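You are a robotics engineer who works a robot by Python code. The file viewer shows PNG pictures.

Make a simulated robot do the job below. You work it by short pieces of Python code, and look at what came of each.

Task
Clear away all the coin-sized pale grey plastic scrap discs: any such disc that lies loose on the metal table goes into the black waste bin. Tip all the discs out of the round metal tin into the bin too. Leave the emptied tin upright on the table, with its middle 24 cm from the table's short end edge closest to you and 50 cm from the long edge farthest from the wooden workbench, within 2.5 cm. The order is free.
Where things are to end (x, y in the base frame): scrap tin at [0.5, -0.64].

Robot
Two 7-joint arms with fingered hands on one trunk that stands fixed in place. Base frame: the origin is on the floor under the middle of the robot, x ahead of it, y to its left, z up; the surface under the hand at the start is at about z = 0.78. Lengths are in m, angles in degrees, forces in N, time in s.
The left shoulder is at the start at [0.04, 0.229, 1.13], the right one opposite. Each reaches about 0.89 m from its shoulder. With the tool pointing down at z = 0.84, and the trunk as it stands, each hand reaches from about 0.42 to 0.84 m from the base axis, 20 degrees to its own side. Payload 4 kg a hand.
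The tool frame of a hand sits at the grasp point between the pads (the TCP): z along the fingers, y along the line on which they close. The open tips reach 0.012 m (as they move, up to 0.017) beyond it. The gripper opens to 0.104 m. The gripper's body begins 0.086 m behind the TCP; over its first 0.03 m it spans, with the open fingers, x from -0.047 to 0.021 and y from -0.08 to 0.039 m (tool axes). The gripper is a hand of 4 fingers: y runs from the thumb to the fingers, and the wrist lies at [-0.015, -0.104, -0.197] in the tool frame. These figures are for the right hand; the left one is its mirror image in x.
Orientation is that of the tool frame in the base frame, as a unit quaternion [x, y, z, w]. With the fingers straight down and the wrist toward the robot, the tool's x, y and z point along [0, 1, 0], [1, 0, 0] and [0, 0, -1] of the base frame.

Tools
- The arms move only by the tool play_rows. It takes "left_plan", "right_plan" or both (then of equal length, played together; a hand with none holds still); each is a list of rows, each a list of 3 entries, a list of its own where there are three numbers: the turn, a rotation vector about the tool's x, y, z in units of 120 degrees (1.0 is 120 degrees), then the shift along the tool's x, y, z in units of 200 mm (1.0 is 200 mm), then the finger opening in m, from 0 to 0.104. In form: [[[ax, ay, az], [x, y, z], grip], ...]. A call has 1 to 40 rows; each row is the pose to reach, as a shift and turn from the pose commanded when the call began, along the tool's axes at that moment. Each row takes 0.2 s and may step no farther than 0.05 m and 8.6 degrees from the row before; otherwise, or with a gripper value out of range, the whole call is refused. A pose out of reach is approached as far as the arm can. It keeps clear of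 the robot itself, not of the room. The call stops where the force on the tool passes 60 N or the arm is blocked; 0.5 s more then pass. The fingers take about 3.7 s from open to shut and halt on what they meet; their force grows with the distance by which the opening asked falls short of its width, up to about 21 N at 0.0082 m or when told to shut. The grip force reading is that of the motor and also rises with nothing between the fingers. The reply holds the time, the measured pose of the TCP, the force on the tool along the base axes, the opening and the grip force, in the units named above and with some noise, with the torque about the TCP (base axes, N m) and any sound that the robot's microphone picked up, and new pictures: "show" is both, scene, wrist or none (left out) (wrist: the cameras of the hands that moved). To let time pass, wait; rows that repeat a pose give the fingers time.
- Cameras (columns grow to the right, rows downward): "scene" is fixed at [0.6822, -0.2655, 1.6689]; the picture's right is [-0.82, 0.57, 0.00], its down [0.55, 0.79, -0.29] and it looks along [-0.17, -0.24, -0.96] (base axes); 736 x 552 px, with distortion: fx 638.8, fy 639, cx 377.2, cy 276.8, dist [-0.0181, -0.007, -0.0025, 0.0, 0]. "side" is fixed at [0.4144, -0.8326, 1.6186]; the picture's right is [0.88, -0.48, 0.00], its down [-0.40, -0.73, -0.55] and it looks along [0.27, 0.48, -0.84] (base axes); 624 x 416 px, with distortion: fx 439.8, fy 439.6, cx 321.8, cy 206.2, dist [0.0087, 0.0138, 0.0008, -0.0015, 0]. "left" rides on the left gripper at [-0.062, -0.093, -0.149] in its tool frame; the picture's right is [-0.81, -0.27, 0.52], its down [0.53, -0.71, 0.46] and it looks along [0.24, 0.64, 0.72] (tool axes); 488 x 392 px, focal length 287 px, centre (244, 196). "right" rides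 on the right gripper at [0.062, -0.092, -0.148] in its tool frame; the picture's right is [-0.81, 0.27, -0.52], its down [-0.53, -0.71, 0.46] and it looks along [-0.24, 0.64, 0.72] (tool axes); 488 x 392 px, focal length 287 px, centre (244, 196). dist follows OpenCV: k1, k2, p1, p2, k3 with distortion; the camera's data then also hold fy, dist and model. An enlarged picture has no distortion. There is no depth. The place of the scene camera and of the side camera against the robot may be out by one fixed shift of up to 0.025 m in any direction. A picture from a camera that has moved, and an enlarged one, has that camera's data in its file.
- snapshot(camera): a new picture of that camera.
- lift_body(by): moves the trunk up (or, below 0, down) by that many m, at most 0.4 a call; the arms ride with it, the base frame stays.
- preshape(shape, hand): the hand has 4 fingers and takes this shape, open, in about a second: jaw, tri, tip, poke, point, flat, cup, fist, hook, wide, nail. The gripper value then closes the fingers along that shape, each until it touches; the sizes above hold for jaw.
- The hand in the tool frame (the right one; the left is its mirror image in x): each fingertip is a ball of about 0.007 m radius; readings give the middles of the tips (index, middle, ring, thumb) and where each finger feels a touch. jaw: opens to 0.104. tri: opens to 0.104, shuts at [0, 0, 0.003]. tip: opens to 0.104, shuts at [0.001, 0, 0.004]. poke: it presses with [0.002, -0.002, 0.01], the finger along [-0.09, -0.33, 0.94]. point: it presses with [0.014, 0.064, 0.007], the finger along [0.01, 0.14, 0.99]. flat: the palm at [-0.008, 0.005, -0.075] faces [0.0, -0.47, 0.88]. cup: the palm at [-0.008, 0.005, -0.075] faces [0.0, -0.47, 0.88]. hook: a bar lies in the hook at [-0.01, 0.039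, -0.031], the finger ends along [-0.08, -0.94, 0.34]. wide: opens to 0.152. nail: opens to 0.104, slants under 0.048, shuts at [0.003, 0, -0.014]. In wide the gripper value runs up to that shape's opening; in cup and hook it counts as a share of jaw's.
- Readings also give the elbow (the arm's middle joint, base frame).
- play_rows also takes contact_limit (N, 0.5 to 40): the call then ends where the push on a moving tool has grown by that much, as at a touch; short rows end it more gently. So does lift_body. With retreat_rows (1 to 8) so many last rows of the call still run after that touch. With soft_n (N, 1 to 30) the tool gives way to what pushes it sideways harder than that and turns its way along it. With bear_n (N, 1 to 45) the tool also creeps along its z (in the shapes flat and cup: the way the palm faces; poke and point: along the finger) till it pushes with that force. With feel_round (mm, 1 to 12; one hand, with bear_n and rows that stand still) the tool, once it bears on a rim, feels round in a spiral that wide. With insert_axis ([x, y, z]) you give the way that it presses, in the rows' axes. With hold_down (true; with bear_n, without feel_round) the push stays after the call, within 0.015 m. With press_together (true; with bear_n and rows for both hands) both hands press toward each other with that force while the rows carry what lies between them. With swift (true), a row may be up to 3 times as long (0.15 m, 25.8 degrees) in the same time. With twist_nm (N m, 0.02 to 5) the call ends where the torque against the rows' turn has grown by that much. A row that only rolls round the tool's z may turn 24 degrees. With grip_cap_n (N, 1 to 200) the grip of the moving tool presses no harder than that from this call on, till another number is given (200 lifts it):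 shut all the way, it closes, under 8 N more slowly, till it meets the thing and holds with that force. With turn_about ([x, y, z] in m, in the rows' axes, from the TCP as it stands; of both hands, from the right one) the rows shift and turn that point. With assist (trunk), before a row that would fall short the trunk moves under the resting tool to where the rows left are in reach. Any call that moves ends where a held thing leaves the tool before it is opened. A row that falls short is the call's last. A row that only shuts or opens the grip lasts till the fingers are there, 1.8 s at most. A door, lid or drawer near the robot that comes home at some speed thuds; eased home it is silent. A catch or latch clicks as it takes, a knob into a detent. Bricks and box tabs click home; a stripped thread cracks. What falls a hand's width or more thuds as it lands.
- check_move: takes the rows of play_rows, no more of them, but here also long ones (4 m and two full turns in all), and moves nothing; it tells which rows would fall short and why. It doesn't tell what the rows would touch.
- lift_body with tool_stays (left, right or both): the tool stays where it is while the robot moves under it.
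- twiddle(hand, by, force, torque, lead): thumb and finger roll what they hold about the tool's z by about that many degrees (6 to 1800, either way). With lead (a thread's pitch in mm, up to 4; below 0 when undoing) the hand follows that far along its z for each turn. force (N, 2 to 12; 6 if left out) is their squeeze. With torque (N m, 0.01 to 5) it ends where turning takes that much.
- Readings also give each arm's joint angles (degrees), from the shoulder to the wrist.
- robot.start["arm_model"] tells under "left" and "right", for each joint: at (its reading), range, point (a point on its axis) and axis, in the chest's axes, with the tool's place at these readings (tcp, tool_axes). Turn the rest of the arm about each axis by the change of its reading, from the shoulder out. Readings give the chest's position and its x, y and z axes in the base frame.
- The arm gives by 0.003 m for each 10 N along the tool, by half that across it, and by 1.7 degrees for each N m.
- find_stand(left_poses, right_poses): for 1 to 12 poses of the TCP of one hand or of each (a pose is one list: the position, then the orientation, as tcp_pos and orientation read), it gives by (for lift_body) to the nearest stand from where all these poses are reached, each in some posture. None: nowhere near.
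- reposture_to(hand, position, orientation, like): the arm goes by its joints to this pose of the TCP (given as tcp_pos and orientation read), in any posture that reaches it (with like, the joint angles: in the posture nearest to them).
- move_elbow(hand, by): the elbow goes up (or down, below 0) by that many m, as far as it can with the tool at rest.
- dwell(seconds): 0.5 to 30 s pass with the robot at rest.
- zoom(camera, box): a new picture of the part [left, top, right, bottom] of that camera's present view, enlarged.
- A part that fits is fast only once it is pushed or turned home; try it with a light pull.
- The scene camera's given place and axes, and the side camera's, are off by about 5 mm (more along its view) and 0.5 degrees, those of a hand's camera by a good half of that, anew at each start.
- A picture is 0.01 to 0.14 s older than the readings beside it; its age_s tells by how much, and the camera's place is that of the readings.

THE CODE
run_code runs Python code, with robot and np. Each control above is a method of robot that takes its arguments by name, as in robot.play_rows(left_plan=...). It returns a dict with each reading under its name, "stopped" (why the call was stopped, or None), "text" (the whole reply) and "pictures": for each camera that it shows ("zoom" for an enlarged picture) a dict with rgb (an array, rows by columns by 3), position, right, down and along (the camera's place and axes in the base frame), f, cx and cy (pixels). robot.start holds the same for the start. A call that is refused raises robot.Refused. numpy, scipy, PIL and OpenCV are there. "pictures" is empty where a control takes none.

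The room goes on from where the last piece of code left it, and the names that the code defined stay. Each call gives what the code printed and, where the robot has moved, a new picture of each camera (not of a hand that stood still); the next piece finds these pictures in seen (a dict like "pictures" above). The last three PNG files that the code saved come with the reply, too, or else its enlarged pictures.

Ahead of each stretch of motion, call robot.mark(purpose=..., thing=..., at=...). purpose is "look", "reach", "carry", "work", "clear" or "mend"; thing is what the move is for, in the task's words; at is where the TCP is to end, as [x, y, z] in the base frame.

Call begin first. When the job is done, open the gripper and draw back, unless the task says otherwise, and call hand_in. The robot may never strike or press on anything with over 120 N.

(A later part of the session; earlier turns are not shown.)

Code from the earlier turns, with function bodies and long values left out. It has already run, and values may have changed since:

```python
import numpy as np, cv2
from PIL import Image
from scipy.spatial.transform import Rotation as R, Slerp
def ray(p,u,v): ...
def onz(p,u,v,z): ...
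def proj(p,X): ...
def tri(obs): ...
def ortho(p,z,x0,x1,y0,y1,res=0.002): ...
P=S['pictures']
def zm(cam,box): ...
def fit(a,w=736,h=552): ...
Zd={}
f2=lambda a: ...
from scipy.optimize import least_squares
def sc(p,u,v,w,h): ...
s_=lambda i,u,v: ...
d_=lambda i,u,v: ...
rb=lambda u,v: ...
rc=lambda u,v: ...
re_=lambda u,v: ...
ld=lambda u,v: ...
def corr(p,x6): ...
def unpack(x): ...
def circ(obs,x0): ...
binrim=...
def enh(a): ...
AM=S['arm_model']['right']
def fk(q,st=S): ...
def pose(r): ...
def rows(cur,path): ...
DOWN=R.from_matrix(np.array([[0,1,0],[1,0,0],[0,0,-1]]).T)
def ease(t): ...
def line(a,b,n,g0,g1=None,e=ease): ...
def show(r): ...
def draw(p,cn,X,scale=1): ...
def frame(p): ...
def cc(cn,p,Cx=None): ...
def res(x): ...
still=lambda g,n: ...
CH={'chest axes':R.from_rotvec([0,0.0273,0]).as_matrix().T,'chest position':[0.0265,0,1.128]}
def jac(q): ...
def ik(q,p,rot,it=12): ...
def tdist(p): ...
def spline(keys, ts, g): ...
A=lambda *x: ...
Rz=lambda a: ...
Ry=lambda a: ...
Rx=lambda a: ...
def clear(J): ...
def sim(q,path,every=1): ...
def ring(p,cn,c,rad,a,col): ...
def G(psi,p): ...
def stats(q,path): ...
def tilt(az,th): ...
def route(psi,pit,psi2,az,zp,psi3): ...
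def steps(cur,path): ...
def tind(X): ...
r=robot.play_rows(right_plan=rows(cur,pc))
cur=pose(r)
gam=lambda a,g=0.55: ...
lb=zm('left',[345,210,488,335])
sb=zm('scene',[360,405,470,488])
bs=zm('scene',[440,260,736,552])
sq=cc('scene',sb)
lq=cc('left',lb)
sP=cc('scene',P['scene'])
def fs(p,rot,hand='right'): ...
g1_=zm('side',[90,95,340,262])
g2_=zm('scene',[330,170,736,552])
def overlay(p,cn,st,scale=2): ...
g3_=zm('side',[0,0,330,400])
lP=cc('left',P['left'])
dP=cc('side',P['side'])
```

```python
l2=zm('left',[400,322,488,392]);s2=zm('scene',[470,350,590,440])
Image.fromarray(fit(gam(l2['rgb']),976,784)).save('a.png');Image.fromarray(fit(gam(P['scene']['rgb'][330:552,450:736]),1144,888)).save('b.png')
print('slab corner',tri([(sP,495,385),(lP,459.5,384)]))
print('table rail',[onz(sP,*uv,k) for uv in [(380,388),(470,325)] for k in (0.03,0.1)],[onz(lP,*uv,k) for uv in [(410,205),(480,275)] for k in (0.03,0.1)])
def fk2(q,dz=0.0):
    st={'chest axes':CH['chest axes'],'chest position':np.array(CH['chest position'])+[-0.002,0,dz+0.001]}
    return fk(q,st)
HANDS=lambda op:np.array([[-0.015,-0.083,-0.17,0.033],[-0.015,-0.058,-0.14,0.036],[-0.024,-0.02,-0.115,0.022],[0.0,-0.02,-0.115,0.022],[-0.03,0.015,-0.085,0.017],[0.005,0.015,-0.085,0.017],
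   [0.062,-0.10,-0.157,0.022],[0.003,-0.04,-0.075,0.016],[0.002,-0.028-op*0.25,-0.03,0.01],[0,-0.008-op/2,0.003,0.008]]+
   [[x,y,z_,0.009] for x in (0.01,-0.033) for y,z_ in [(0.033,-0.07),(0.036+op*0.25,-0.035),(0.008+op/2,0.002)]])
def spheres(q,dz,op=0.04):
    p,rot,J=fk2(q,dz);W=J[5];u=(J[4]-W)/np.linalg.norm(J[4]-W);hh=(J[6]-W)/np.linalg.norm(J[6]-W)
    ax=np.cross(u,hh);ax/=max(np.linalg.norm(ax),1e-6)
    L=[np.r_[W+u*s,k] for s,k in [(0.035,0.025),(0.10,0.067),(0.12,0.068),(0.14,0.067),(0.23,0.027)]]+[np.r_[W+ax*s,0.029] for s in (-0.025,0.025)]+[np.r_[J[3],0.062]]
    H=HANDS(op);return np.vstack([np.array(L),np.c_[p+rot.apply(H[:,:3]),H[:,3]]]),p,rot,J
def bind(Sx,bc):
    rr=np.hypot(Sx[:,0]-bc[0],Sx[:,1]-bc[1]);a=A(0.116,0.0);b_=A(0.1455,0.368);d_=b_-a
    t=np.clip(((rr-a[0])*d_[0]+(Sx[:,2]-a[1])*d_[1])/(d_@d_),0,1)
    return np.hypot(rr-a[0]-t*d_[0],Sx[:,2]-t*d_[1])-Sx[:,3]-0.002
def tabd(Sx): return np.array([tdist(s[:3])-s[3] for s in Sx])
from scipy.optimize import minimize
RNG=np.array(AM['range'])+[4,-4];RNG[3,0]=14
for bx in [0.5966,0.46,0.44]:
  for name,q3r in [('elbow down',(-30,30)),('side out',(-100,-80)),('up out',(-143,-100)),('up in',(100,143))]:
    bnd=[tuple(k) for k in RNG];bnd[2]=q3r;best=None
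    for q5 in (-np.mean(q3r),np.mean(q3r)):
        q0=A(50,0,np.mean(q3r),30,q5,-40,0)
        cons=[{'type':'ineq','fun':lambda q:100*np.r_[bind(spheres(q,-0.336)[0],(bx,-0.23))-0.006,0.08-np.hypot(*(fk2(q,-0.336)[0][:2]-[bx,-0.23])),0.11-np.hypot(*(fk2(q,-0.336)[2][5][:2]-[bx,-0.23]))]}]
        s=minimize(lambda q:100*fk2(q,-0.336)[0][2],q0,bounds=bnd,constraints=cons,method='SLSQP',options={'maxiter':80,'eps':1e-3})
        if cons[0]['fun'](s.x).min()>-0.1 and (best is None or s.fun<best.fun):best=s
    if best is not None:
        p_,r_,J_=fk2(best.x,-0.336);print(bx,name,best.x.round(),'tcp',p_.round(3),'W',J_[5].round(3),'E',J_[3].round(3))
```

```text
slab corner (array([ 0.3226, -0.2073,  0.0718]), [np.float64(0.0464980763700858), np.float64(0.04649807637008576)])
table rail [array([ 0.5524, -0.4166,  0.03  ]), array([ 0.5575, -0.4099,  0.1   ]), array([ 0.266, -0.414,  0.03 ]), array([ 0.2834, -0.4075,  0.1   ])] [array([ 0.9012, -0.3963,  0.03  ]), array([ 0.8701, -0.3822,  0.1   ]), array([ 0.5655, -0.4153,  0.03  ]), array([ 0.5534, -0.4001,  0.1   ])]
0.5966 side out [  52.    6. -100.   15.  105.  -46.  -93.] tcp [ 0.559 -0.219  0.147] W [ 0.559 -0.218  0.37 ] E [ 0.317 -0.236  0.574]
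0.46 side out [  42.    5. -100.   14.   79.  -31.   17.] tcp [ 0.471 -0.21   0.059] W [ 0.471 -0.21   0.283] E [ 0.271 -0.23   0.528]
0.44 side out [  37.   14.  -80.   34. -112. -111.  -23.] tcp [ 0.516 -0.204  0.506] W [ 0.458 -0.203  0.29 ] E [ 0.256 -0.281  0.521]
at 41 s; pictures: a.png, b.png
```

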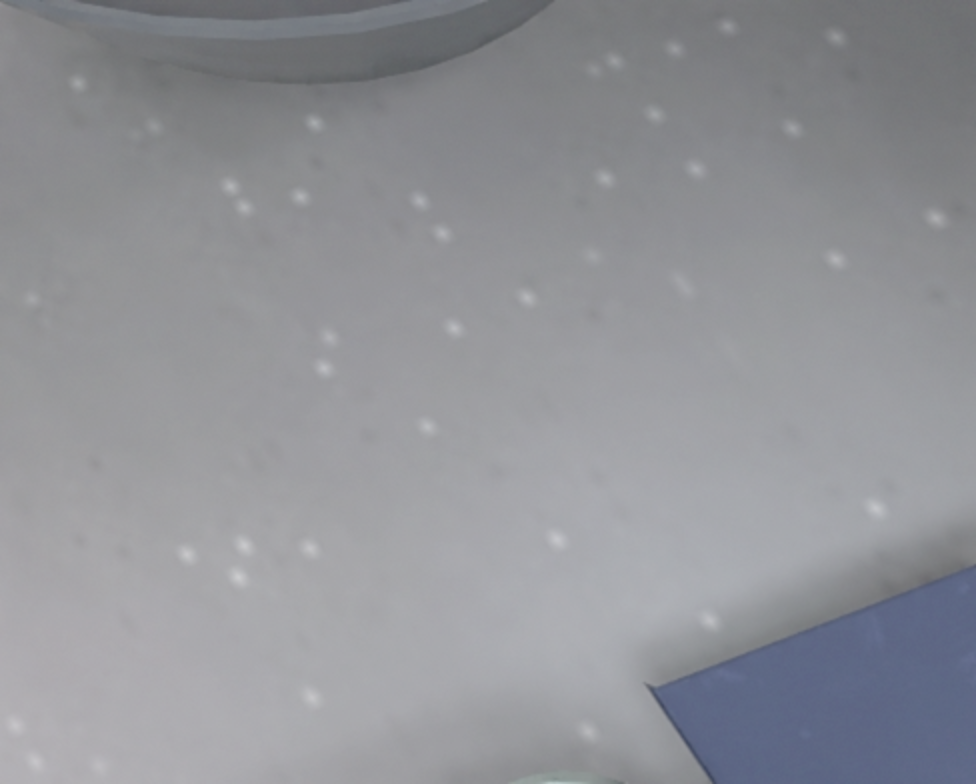

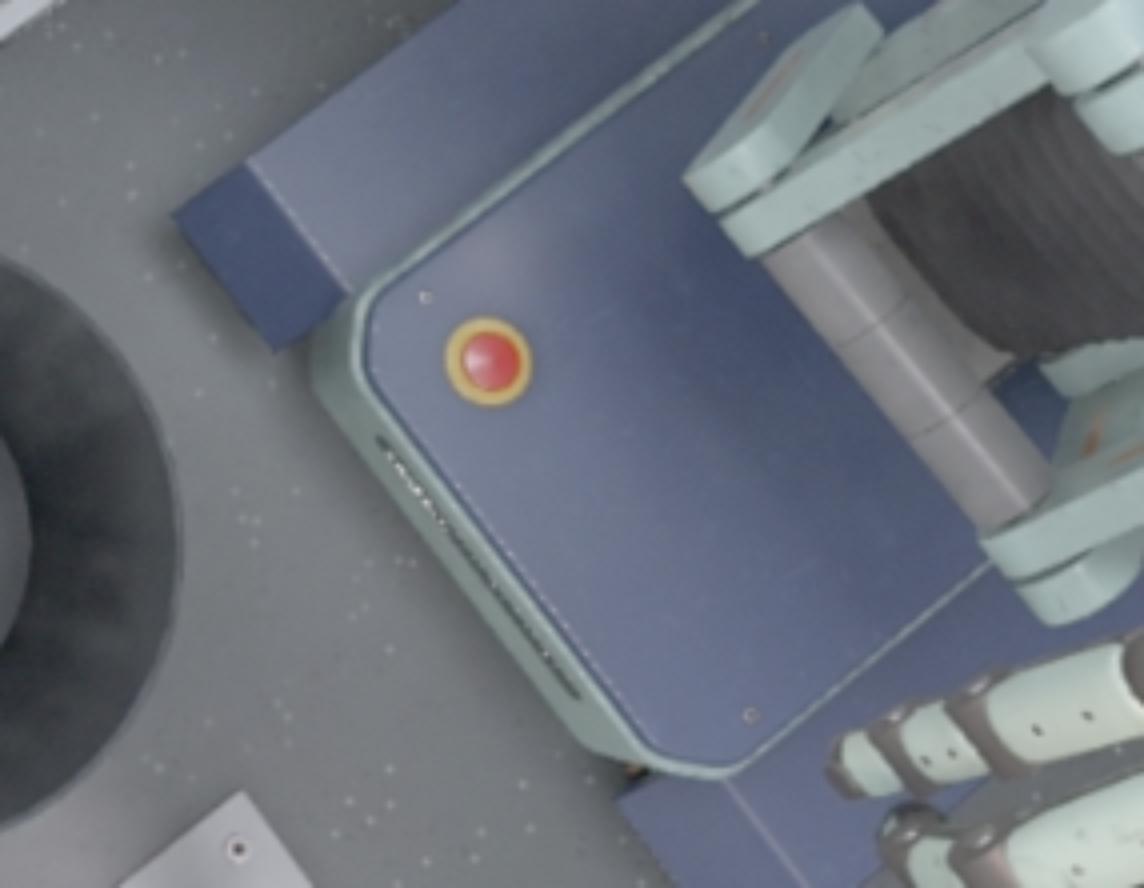

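```python
def sim2(q,path,dz,bc,every=2,op=0.04):
    out=[]
    for i,(p,rot,g) in enumerate(path):
        q,e=ik(q,p-A(-0.002,0,dz+0.001),rot);Sx,_,_,J=spheres(q,dz,op)
        bd=bind(Sx,bc);td=tabd(Sx);out.append(q)
        if every and (i%every==0 or i==len(path)-1): print(i,p.round(3),q.round(),'E',J[3].round(3),'W',J[5].round(3),'tab %.3f bin %.3f(%d) e %.4f'%(td.min(),bd.min(),bd.argmin(),e))
    return np.array(out)
bin0=A(0.5966,-0.221)
RIM=Ry(-4)*DOWN
cur=pose(r)
sl=Slerp([0,1],R.concatenate([cur[1],Rz(-10)*RIM]));print(np.degrees((cur[1].inv()*RIM).magnitude()))
k4=[cur,(A(0.645,-0.225,0.68),sl(0.45)),(A(0.57,-0.215,0.52),sl(0.95)),(A(0.48,-0.218,0.44),Rz(-4)*RIM),(A(0.451,-0.22,0.405),RIM)]
pd_=spline(k4,[0,5,11,15,18],0.05);print(steps(cur,pd_))
Q=sim2(r['right_joint angles'],pd_,0,bin0)
Q=sim2(Q[-1],line((A(0.452,-0.22,0.34),RIM),(A(0.31,-0.222,0.355),RIM),6,0),-0.065,(0.9,0))
print(robot.check_move(right_plan=rows(cur,pd_))['text'])
```

```text
30.308176152257438
(np.float64(0.035113971216639575), np.float64(3.0892359527023734))
0 [ 0.651 -0.267  0.796] [ 35.  22. -35.  92. -15. -83.  38.] E [ 0.254 -0.339  0.873] W [ 0.514 -0.176  0.949] tab 0.048 bin 0.418(17) e 0.0001
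2 [ 0.649 -0.243  0.743] [ 32.  19. -36.  87. -14. -77.  42.] E [ 0.243 -0.326  0.86 ] W [ 0.515 -0.169  0.905] tab 0.046 bin 0.371(20) e 0.0001
4 [ 0.645 -0.225  0.68 ] [ 30.  17. -36.  80. -12. -68.  46.] E [ 0.233 -0.314  0.849] W [ 0.514 -0.169  0.853] tab 0.047 bin 0.310(20) e 0.0001
6 [ 0.631 -0.22   0.626] [ 27.  17. -35.  75. -10. -60.  48.] E [ 0.218 -0.313  0.839] W [ 0.504 -0.181  0.806] tab 0.043 bin 0.260(20) e 0.0001
8 [ 0.603 -0.216  0.57 ] [ 23.  17. -35.  72.  -8. -52.  50.] E [ 0.196 -0.315  0.828] W [ 0.481 -0.194  0.756] tab 0.035 bin 0.218(23) e 0.0001
10 [ 0.57  -0.215  0.52 ] [ 18.  17. -35.  68.  -9. -44.  53.] E [ 0.174 -0.316  0.818] W [ 0.45  -0.205  0.708] tab 0.030 bin 0.163(17) e 0.0001
12 [ 0.523 -0.216  0.476] [ 13.  18. -36.  67. -12. -37.  55.] E [ 0.143 -0.321  0.809] W [ 0.404 -0.214  0.665] tab 0.022 bin 0.102(17) e 0.0001
14 [ 0.48  -0.218  0.44 ] [  8.  19. -36.  65. -16. -30.  57.] E [ 0.116 -0.325  0.803] W [ 0.361 -0.225  0.629] tab 0.017 bin 0.057(17) e 0.0001
16 [ 0.456 -0.22   0.411] [  7.  18. -36.  60. -21. -23.  59.] E [ 0.107 -0.319  0.8  ] W [ 0.337 -0.233  0.6  ] tab 0.021 bin 0.035(17) e 0.0002
17 [ 0.451 -0.22   0.405] [  6.  18. -36.  59. -22. -22.  59.] E [ 0.106 -0.317  0.8  ] W [ 0.333 -0.235  0.594] tab 0.023 bin 0.032(17) e 0.0001
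0 [ 0.442 -0.22   0.341] [  5.  18. -35.  61. -22. -22.  59.] E [ 0.097 -0.321  0.734] W [ 0.325 -0.235  0.53 ] tab 0.017 bin 0.308(19) e 0.0001
2 [ 0.381 -0.221  0.348] [ -6.  21. -32.  72. -27. -25.  61.] E [ 0.038 -0.337  0.736] W [ 0.263 -0.236  0.537] tab 0.001 bin 0.364(19) e 0.0001
4 [ 0.32  -0.222  0.354] [-16.  22. -29.  81. -33. -25.  64.] E [-0.019 -0.343  0.745] W [ 0.202 -0.237  0.543] tab -0.002 bin 0.421(19) e 0.0001
5 [ 0.31  -0.222  0.355] [-17.  22. -28.  82. -34. -25.  64.] E [-0.027 -0.344  0.747] W [ 0.192 -0.237  0.544] tab 0.001 bin 0.430(19) e 0.0001
every row is in reach
right fingertips at the last pose, as now bent (base frame): [[0.495, -0.214, 0.403], [0.493, -0.231, 0.403], [0.494, -0.247, 0.407], [0.407, -0.22, 0.398]]
at 41 s; pictures: scene, side
```

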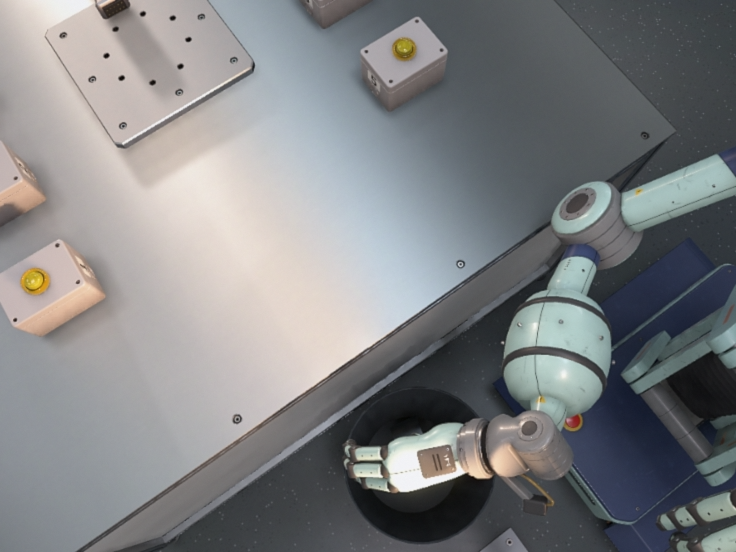

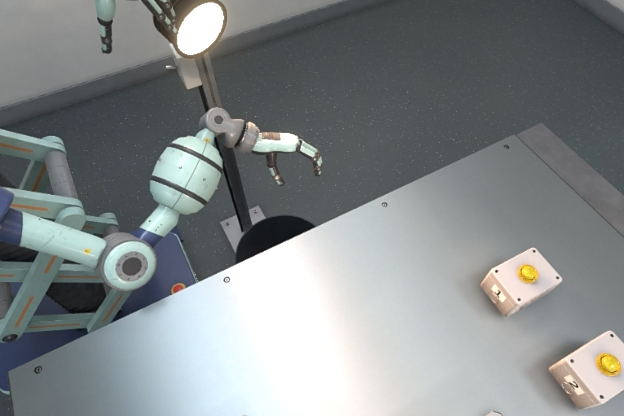

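```python
def ik3(p,rot,dz,q3,q0):
    idx=[0,1,3,4,5,6]
    def f(x):
        q=np.zeros(7);q[idx]=x;q[2]=q3;pp,rr,_=fk2(q,dz)
        return np.r_[pp-p,(rr*rot.inv()).as_rotvec()*0.3]*100
    lo,hi=np.array(AM['range']).T[:,idx]
    s=least_squares(f,np.clip(np.array(q0,float)[idx],lo+0.1,hi-0.1),bounds=(lo,hi),max_nfev=40)
    q=np.zeros(7);q[idx]=s.x;q[2]=q3;return q,np.linalg.norm(s.fun)/100
def jsim(qa,qb,dz,bc,n=8,op=0.1):
    for t in np.linspace(0,1,n+1):
        q=np.array(qa)+(np.array(qb)-qa)*t;Sx,p,_,J=spheres(q,dz,op);bd=bind(Sx,bc)
        print(p.round(3),'E',J[3].round(3),'tab %.3f bin %.3f(%d)'%(tabd(Sx).min(),bd.min(),bd.argmin()))
pt_=A(0.452,-0.22,0.44)
qt,e=ik3(pt_,RIM,0,-12,[5,8,-12,65,0,-25,15]);print(qt,e)
jsim(r['right_joint angles'],qt,0,bin0)
Q=sim2(qt,line((A(0.452,-0.22,0.34),RIM),(A(0.31,-0.222,0.355),RIM),6,0),-0.10,(0.9,0))
```

```text
[ -2.1644   8.5381 -12.      70.2214  -5.2376 -25.7522  19.2349] 4.203727251950685e-16
[ 0.645 -0.271  0.804] E [ 0.251 -0.344  0.873] tab 0.045 bin 0.420(17)
[ 0.64  -0.263  0.755] E [ 0.232 -0.335  0.855] tab 0.037 bin 0.376(17)
[ 0.63  -0.254  0.705] E [ 0.211 -0.327  0.84 ] tab 0.032 bin 0.331(17)
[ 0.614 -0.246  0.656] E [ 0.189 -0.318  0.825] tab 0.031 bin 0.284(17)
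[ 0.592 -0.239  0.608] E [ 0.165 -0.309  0.813] tab 0.034 bin 0.234(17)
[ 0.565 -0.233  0.562] E [ 0.141 -0.3    0.803] tab 0.040 bin 0.183(17)
[ 0.533 -0.227  0.518] E [ 0.115 -0.292  0.795] tab 0.047 bin 0.134(17)
[ 0.495 -0.223  0.477] E [ 0.088 -0.283  0.79 ] tab 0.056 bin 0.093(17)
[ 0.452 -0.22   0.44 ] E [ 0.061 -0.274  0.786] tab 0.064 bin 0.076(17)
0 [ 0.442 -0.22   0.341] [ -4.   9. -12.  72.  -6. -26.  19.] E [ 0.052 -0.275  0.686] W [ 0.325 -0.235  0.53 ] tab 0.063 bin 0.308(19) e 0.0001
2 [ 0.381 -0.221  0.348] [-14.   9. -10.  83.  -8. -26.  20.] E [-0.01  -0.279  0.692] W [ 0.263 -0.236  0.537] tab 0.060 bin 0.364(19) e 0.0001
4 [ 0.32  -0.222  0.354] [-24.   9.  -9.  90. -10. -25.  21.] E [-0.067 -0.279  0.707] W [ 0.202 -0.237  0.543] tab 0.076 bin 0.421(19) e 0.0001
5 [ 0.31  -0.222  0.355] [-26.   9.  -8.  91. -10. -24.  21.] E [-0.075 -0.278  0.71 ] W [ 0.192 -0.237  0.544] tab 0.076 bin 0.430(19) e 0.0001
at 41 s; pictures: none, as the robot has not moved
```

```python
robot.mark(purpose='mend',thing='waste bin rim, to bring the fallen tin within reach',at=[0.452,-0.22,0.34])
r=robot.preshape(shape='jaw',hand='right')
r=robot.reposture_to(hand='right',position=pt_.tolist(),orientation=RIM.as_quat().tolist(),like=qt.tolist());show(r);cur=(pt_,RIM)
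sb=zm('scene',[346,408,476,516]);Image.fromarray(gam(sb['rgb'])).save('a.png')
lb=zm('left',[370,245,480,333]);Image.fromarray(fit(gam(lb['rgb']),976,784)).save('b.png')
```

```text
time: 43.8
right_tcp_pos: [0.452, -0.2192, 0.4402]
right_orientation: [0.706, 0.707, 0.025, 0.024]
right_wrist_force: [-0.7, 0.6, -0.1]
right_torque: [-0.02, -0.02, 0.02]
right_opening: 0.0969
right_grasp_force: 0.0
right_shape: jaw
right_fingertips: [[0.0066, 0.0575, 0.003], [-0.0115, 0.0595, 0.0046], [-0.0283, 0.0605, -0.0003], [-0.0003, -0.0593, 0.0014]]
right_joint angles: [-3.3, 8.4, -11.4, 71.3, -4.8, -25.7, 18.3]
right_elbow: [0.0515, -0.2717, 0.7872]
trunk travel left (down, up): [-0.336, 0.171]
chest position: [0.0148, 0.0006, 1.1298]
chest axes: [[0.9999, 0.0, -0.0135], [0.0, 1.0, 0.0], [0.0135, 0.0, 0.9999]]
at 44 s; pictures: scene, right, side, a.png, b.png
```

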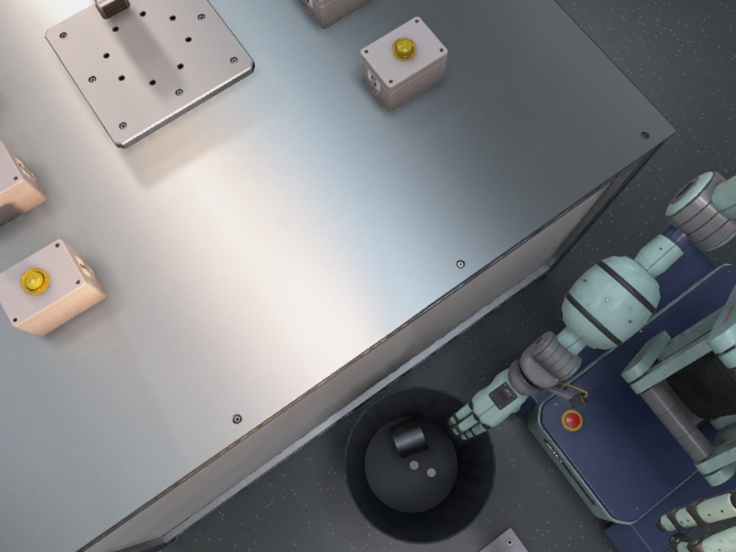

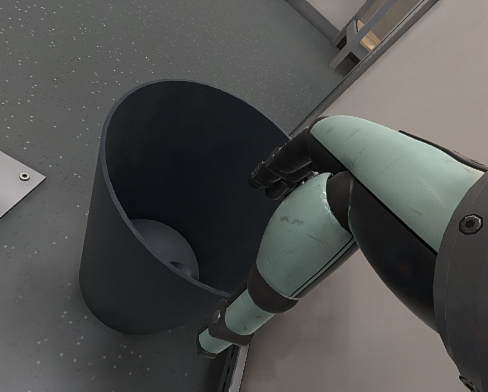

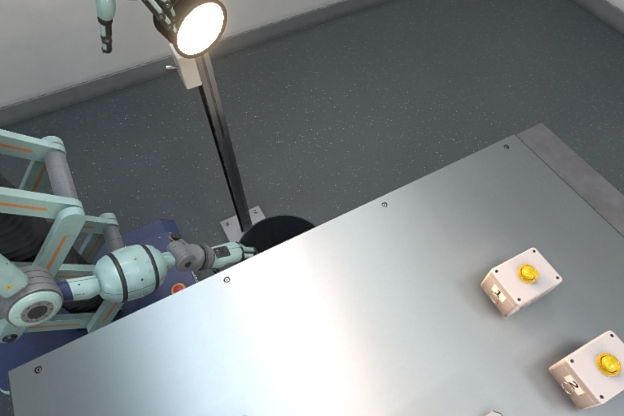

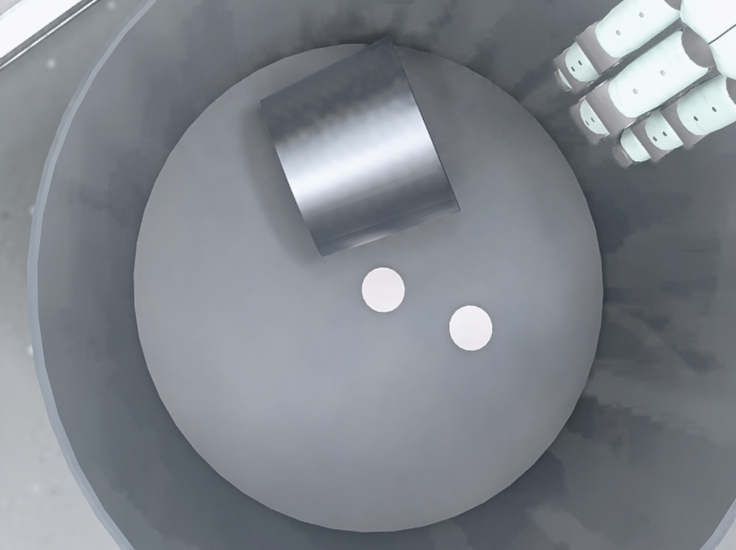

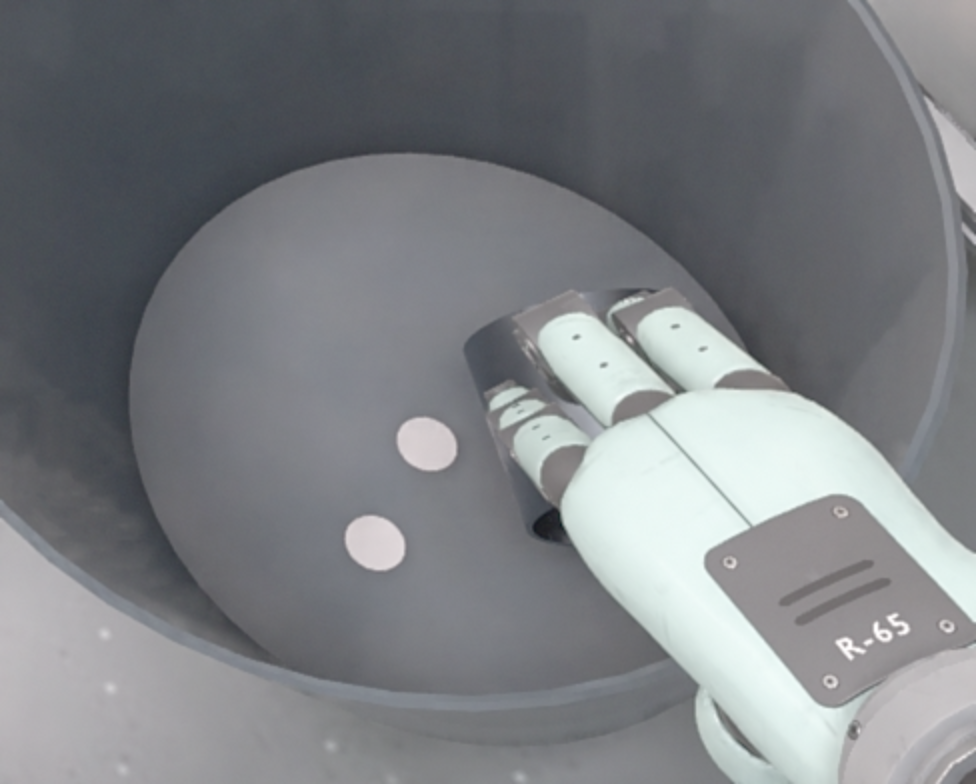

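```python
fl=zm('scene',[270,320,580,552]);Image.fromarray(gam(fl['rgb'],0.7)).save('a.png')
hb=zm('right',[60,60,400,345]);a=np.ascontiguousarray(gam(hb['rgb'])).copy()
ring(hb,'right',[0.5966,-0.221,0.3665],0.1475,a,(255,0,0));ring(hb,'right',[0.5966,-0.221,0.0],0.12,a,(0,255,0))
Image.fromarray(fit(a,1220,980)).save('b.png')
hc=zm('right',[130,215,230,295]);fl2=zm('left',[270,150,488,392])
Image.fromarray(np.hstack([fit(gam(hc['rgb'],0.45),732,588),fit(gam(fl2['rgb'],0.7),732,588)])).save('c.png')
sq=cc('scene',sb);cs=[onz(sq,*uv,0.052) for uv in [(389,36),(459,210),(322,255),(260,102)]];print(np.array(cs))
```

```text
[[ 0.5214 -0.3095  0.052 ]
 [ 0.5425 -0.2236  0.052 ]
 [ 0.6088 -0.2448  0.052 ]
 [ 0.5913 -0.3204  0.052 ]]
at 47 s; pictures: a.png, b.png, c.png
```

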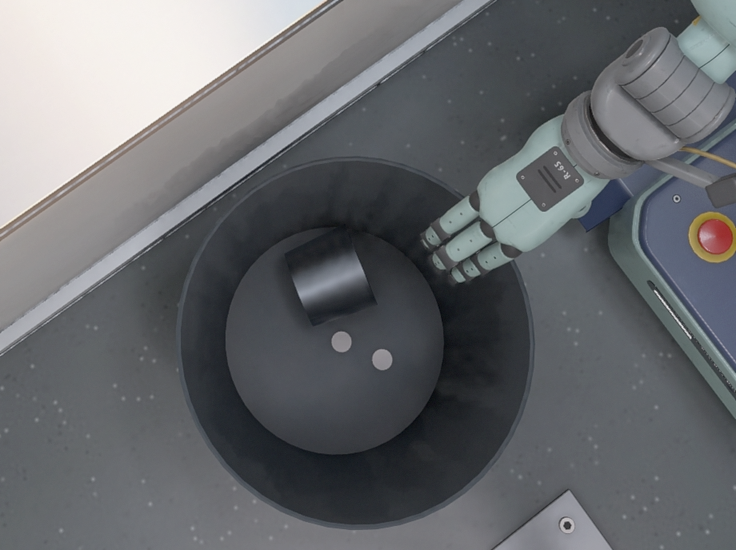

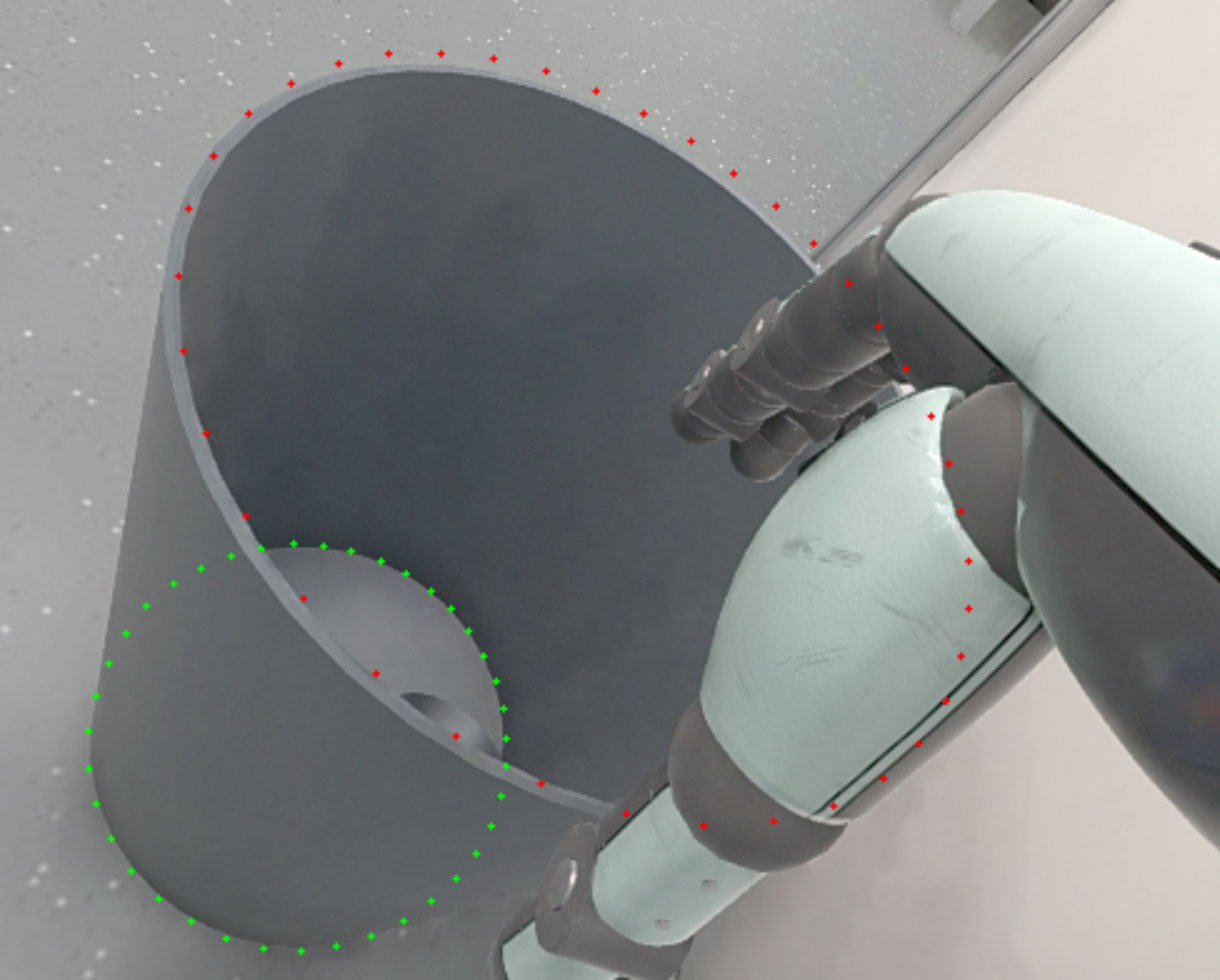

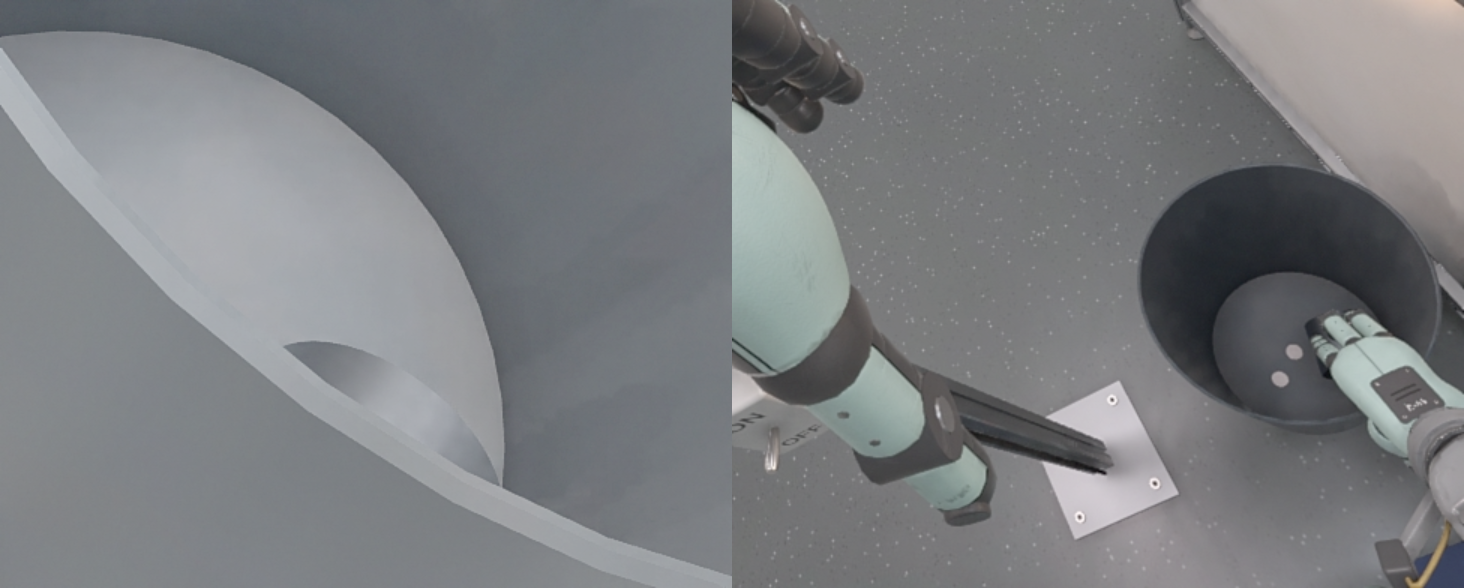

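```python
def circ(obs,x0):
    def f(x):
        return [np.hypot(*(onz(cc(cn,p),u,v,x[2])[:2]-x[:2]))-x[3] for cn,p,u,v in obs]
    s=least_squares(f,x0);return s.x,np.abs(s.fun).max()
ob=[('right',hb,u/2.5,v/2.5) for u,v in [(163,300),(420,65),(700,163),(240,553),(400,718),(560,805),(215,150)]]
fitb,er=circ(ob+ob+binrim,[0.6,-0.22,0.36,0.147]);print(fitb,er)
bin0=fitb[:2].copy();zr=fitb[2];rr_=fitb[3]
px=bin0[0]-rr_+0.004;pz=zr-0.025;print(px,pz)
if abs(px-0.452)<0.008 and abs(pz-0.338)<0.012:
    r=robot.lift_body(by=float(pz-0.44));print(r['text'])
    cur=(pose(r)[0],RIM)
    if r['stopped'] is None:
        tgt=(A(px,bin0[1]+0.003,pz),RIM)
        r=robot.play_rows(right_plan=rows(cur,[(tgt[0],RIM,0.09),(tgt[0],RIM,0.045),(tgt[0],RIM,0.0),(tgt[0],RIM,0.0)]),grip_cap_n=200);show(r);cur=tgt
```

```text
[ 0.5974 -0.2203  0.3591  0.1488] 0.004896605412250482
0.45258738011474664 0.3340954564111264
time: 51.2
left_tcp_pos: [0.4459, -0.0829, 1.0119]
left_orientation: [0.707, 0.708, 0.0, -0.001]
left_wrist_force: [-0.1, 0.4, -0.2]
left_torque: [-0.01, -0.02, 0.0]
left_opening: 0.1036
left_grasp_force: 0.1
left_shape: jaw
left_fingertips: [[-0.0061, 0.0581, 0.0032], [0.0109, 0.0589, 0.0043], [0.0274, 0.06, 0.0005], [-0.0001, -0.0589, 0.0025]]
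left_joint angles: [121.6, 8.3, -88.2, 104.5, -95.7, 92.5, -84.0]
left_elbow: [0.3317, 0.2481, 1.2065]
right_tcp_pos: [0.4516, -0.2194, 0.3357]
right_orientation: [0.706, 0.707, 0.025, 0.024]
right_wrist_force: [0.7, -0.5, -0.1]
right_torque: [0.01, 0.01, 0.0]
right_opening: 0.0969
right_grasp_force: 0.0
right_shape: jaw
right_fingertips: [[0.0066, 0.0575, 0.003], [-0.0115, 0.0595, 0.0046], [-0.0283, 0.0605, -0.0003], [-0.0003, -0.0593, 0.0014]]
right_joint angles: [-3.1, 8.4, -11.5, 71.2, -4.7, -25.9, 18.3]
right_elbow: [0.0507, -0.2732, 0.6845]
trunk travel left (down, up): [-0.23, 0.277]
chest position: [0.0134, -0.0001, 1.0248]
chest axes: [[0.9999, 0.0, -0.0131], [0.0, 1.0, -0.0001], [0.0131, 0.0001, 0.9999]]
time: 55.5
right_tcp_pos: [0.4529, -0.2186, 0.3346]
right_orientation: [0.705, 0.708, 0.024, 0.025]
right_wrist_force: [2.0, -0.5, 1.0]
right_mean force: [1.15, 0.08, 0.35]
right_torque: [-0.03, -0.05, 0.08]
right_opening: 0.0051
right_grasp_force: 21.4
right_shape: jaw
right_fingertips: [[0.0062, 0.0107, 0.0029], [-0.0111, 0.0111, 0.0032], [-0.0272, 0.0107, 0.0001], [0.001, -0.0029, 0.0005]]
right_touch: [[0.0063, 0.0059, 0.0044], [-0.0104, 0.0058, 0.0037], [-0.0266, 0.0057, -0.0001], [0.0011, 0.0018, 0.0011]]
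right_joint angles: [-2.7, 8.2, -11.5, 70.3, -5.0, -25.4, 18.2]
right_elbow: [0.0531, -0.2726, 0.682]
right joints allow a turn about the tool's z of: [0.0, -30.0]
trunk travel left (down, up): [-0.23, 0.277]
chest position: [0.0138, -0.0002, 1.0248]
chest axes: [[0.9999, 0.0, -0.0135], [0.0, 1.0, 0.0001], [0.0135, -0.0001, 0.9999]]
at 56 s; pictures: scene, right, left, side
```

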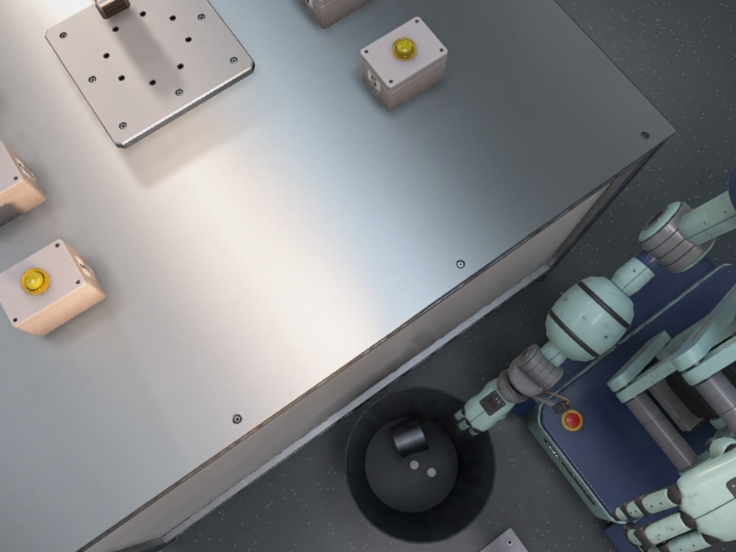

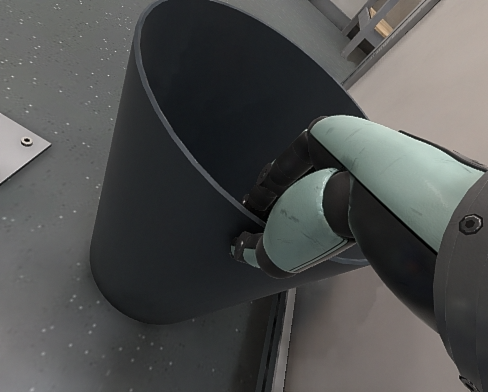

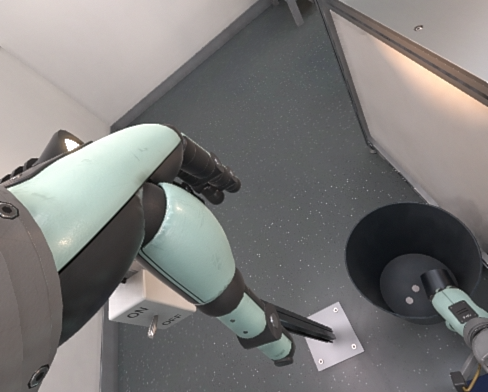

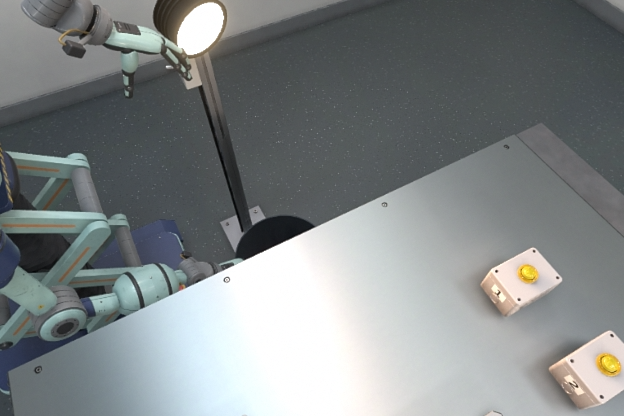

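```python
before=zm('scene',[335,380,555,545])
tgt=(cur[0]+[0.0,0,0.012],RIM)
r=robot.play_rows(right_plan=rows(cur,line(cur,tgt,5,0.0,e=lambda t:t)+[(tgt[0],RIM,0.0)]*2),contact_limit=12);show(r)
after=zm('scene',[335,380,555,545])
Image.fromarray(np.hstack([gam(before['rgb']),gam(after['rgb'])])).save('a.png')
```

```text
time: 57.1
right_tcp_pos: [0.4526, -0.2171, 0.3457]
right_orientation: [0.706, 0.708, 0.024, 0.023]
right_wrist_force: [1.1, 0.9, -6.8]
right_mean force: [0.86, 0.36, -6.6]
right_torque: [0.02, 0.02, 0.01]
right_opening: 0.005
right_grasp_force: 21.1
right_shape: jaw
right_fingertips: [[0.0063, 0.0107, 0.0036], [-0.0102, 0.0118, 0.003], [-0.0272, 0.0107, 0.0001], [0.001, -0.0029, 0.0005]]
right_touch: [[0.0064, 0.0056, 0.0037], [-0.0099, 0.0065, 0.0031], [-0.0272, 0.0063, 0.0006], [0.0011, 0.0021, 0.0012]]
right_joint angles: [-3.8, 8.5, -11.6, 74.1, -4.6, -28.1, 18.1]
right_elbow: [0.0465, -0.2719, 0.6817]
right joints allow a turn about the tool's z of: [0.0, -40.0]
trunk travel left (down, up): [-0.23, 0.277]
chest position: [0.0145, 0.0001, 1.0249]
chest axes: [[0.9999, 0.0, -0.014], [0.0, 1.0, 0.0002], [0.014, -0.0002, 0.9999]]
at 57 s; pictures: scene, right, side, a.png
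```

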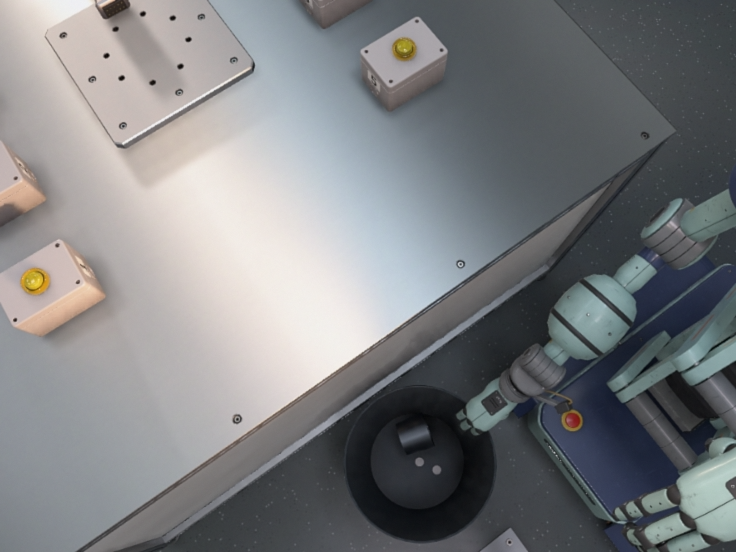

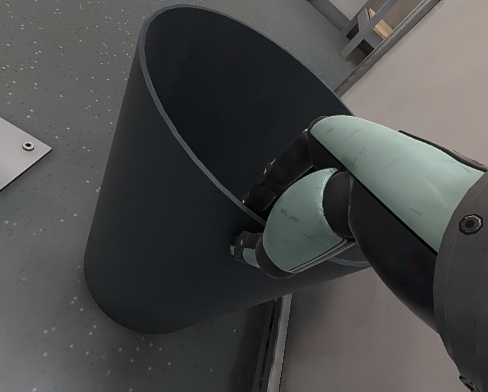

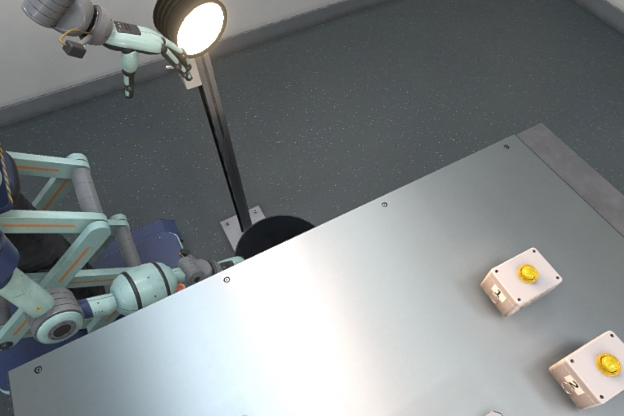

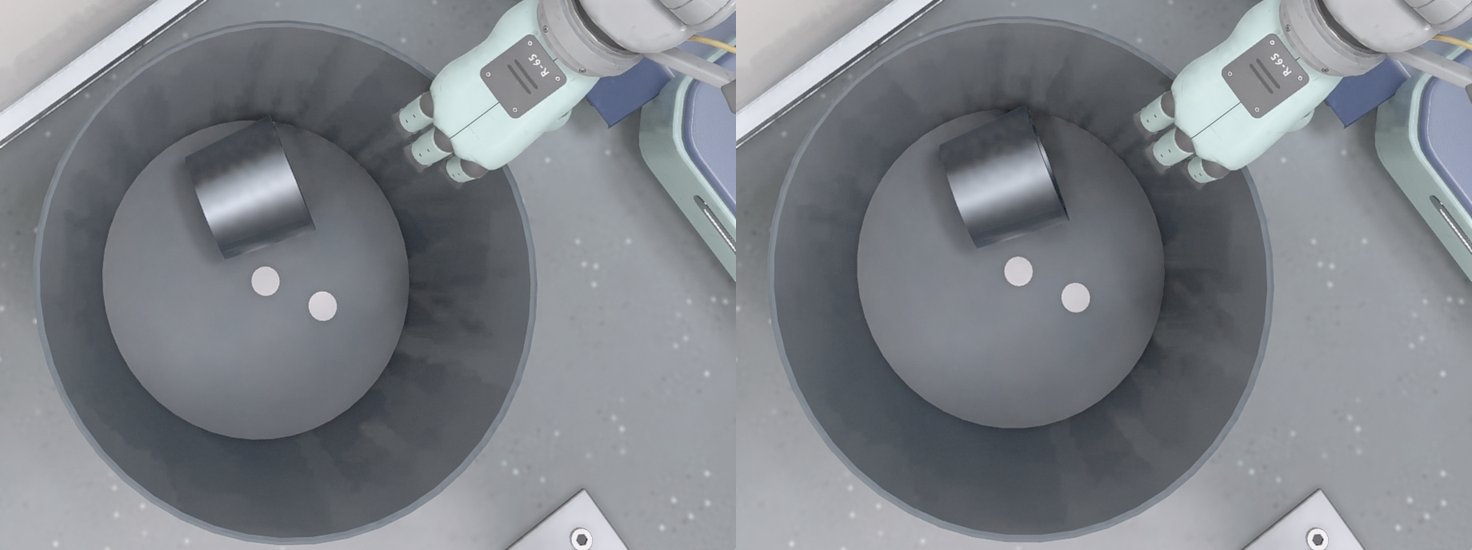

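```python
print([onz(sP,511.5,370.5,k) for k in (0.12,0.15,0.18)])
cur=tgt
k5=[cur,(cur[0]+[-0.02,0,0],RIM),(cur[0]+[-0.123,-0.002,0],RIM),(cur[0]+[-0.139,-0.002,-0.012],RIM)]
pe=spline(k5,[0,3,14,18],0.0)
chk=robot.check_move(right_plan=rows(cur,pe))['text'];print(chk)
if 'every row' in chk:
    robot.mark(purpose='mend',thing='waste bin, drawn closer to reach the fallen tin',at=k5[-1][0].tolist())
    r=robot.play_rows(right_plan=rows(cur,pe));show(r);cur=k5[-1]
    after=zm('scene',[370,320,620,508]);Image.fromarray(gam(after['rgb'])).save('a.png')
```

```text
[array([ 0.2751, -0.2582,  0.12  ]), array([ 0.2828, -0.2583,  0.15  ]), array([ 0.2905, -0.2583,  0.18  ])]
right hand would fall short: row 16, 17, 18 (row 16: the arm would meet the robot's body; short by 0.004 m and 0.0 degrees; no clear posture reaches the last pose from here; it does with the tool turned by [0.0, 15.0, 0.0] degrees about the base axes; with assist the robot looks for a place from which the rows are in reach)
right fingertips at the last pose, as now bent (base frame): [[0.325, -0.214, 0.33], [0.325, -0.23, 0.331], [0.325, -0.247, 0.334], [0.311, -0.219, 0.332]]
at 57 s; pictures: scene, side
```

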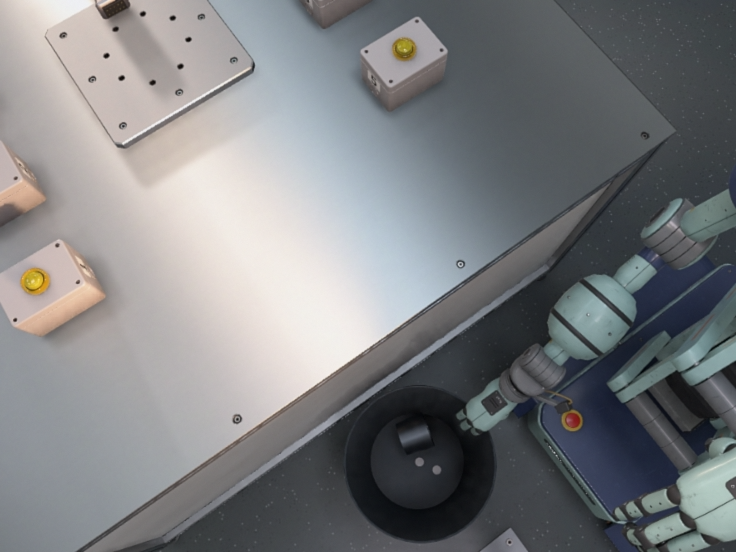

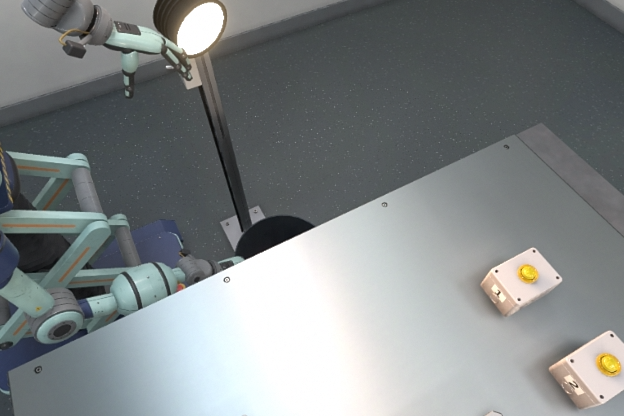

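```python
for dy,pt in [(-0.015,3),(-0.02,5),(-0.02,8),(-0.025,10)]:
    Re=Rz(2)*Ry(pt)*RIM
    k5=[cur,(cur[0]+[-0.02,dy*0.2,0],RIM),(cur[0]+[-0.132,dy,0],Re),(cur[0]+[-0.148,dy,-0.012],Re)]
    pe=spline(k5,[0,3,14,18],0.0)
    chk=robot.check_move(right_plan=rows(cur,pe))['text'];print(dy,pt,chk)
    if 'every row' in chk: break
if 'every row' in chk:
    Q=sim2(r['right_joint angles'],pe,-0.105,(0.9,0),6)
    robot.mark(purpose='mend',thing='waste bin, drawn closer to reach the fallen tin',at=k5[-1][0].tolist())
    r=robot.play_rows(right_plan=rows(cur,pe));show(r);cur=k5[-1]
    after=zm('scene',[370,320,620,508]);Image.fromarray(gam(after['rgb'])).save('a.png')
```

```text
-0.015 3 right hand would fall short: row 16, 17, 18 (row 16: the arm would meet the robot's body; short by 0.006 m and 0.0 degrees; no clear posture reaches the last pose from here; it does with the tool turned by [-1.0, 15.0, 0.0] degrees about the base axes; with assist the robot looks for a place from which the rows are in reach)
right fingertips at the last pose, as now bent (base frame): [[0.316, -0.227, 0.33], [0.316, -0.243, 0.331], [0.317, -0.259, 0.334], [0.302, -0.232, 0.333]]
-0.02 5 every row is in reach
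right fingertips at the last pose, as now bent (base frame): [[0.316, -0.232, 0.329], [0.316, -0.248, 0.33], [0.317, -0.264, 0.333], [0.302, -0.237, 0.333]]
0 [ 0.449 -0.218  0.346] [ -4.   8. -11.  74.  -5. -28.  18.] E [ 0.053 -0.273  0.681] W [ 0.331 -0.233  0.535] tab 0.065 bin 0.301(19) e 0.0001
6 [ 0.391 -0.228  0.346] [-12.  11. -11.  82.  -4. -29.  18.] E [ 0.002 -0.289  0.687] W [ 0.279 -0.244  0.539] tab 0.049 bin 0.357(19) e 0.0001
12 [ 0.327 -0.237  0.346] [-21.  14. -11.  90.  -2. -31.  18.] E [-0.045 -0.308  0.701] W [ 0.226 -0.255  0.545] tab 0.040 bin 0.417(19) e 0.0001
17 [ 0.305 -0.237  0.334] [-23.  14. -11.  89.  -3. -28.  18.] E [-0.058 -0.304  0.704] W [ 0.204 -0.256  0.533] tab 0.050 bin 0.437(19) e 0.0001
time: 61.0
right_tcp_pos: [0.3124, -0.2389, 0.3397]
right_orientation: [0.694, 0.72, -0.002, -0.001]
right_wrist_force: [11.0, 0.2, -2.4]
right_torque: [0.04, -0.06, 0.07]
right_opening: 0.0053
right_grasp_force: 21.2
right_shape: jaw
right_fingertips: [[0.0049, 0.0117, 0.0043], [-0.0108, 0.011, 0.0034], [-0.0272, 0.0107, 0.0001], [-0.0004, -0.0022, 0.001]]
right_touch: [[0.0037, 0.0076, 0.0043], [-0.0118, 0.0064, 0.0045], [-0.027, 0.0061, 0.0007], [0.0005, 0.0032, 0.0004]]
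right_joint angles: [-23.2, 13.6, -10.5, 89.4, -3.1, -27.5, 17.9]
right_elbow: [-0.0642, -0.3057, 0.7062]
right joints allow a turn about the tool's z of: [10.0, -40.0]
trunk travel left (down, up): [-0.23, 0.277]
chest position: [0.0143, 0.0003, 1.0249]
chest axes: [[0.9999, 0.0, -0.0138], [0.0, 1.0, 0.0], [0.0138, 0.0, 0.9999]]
at 61 s; pictures: scene, right, side, a.png
```

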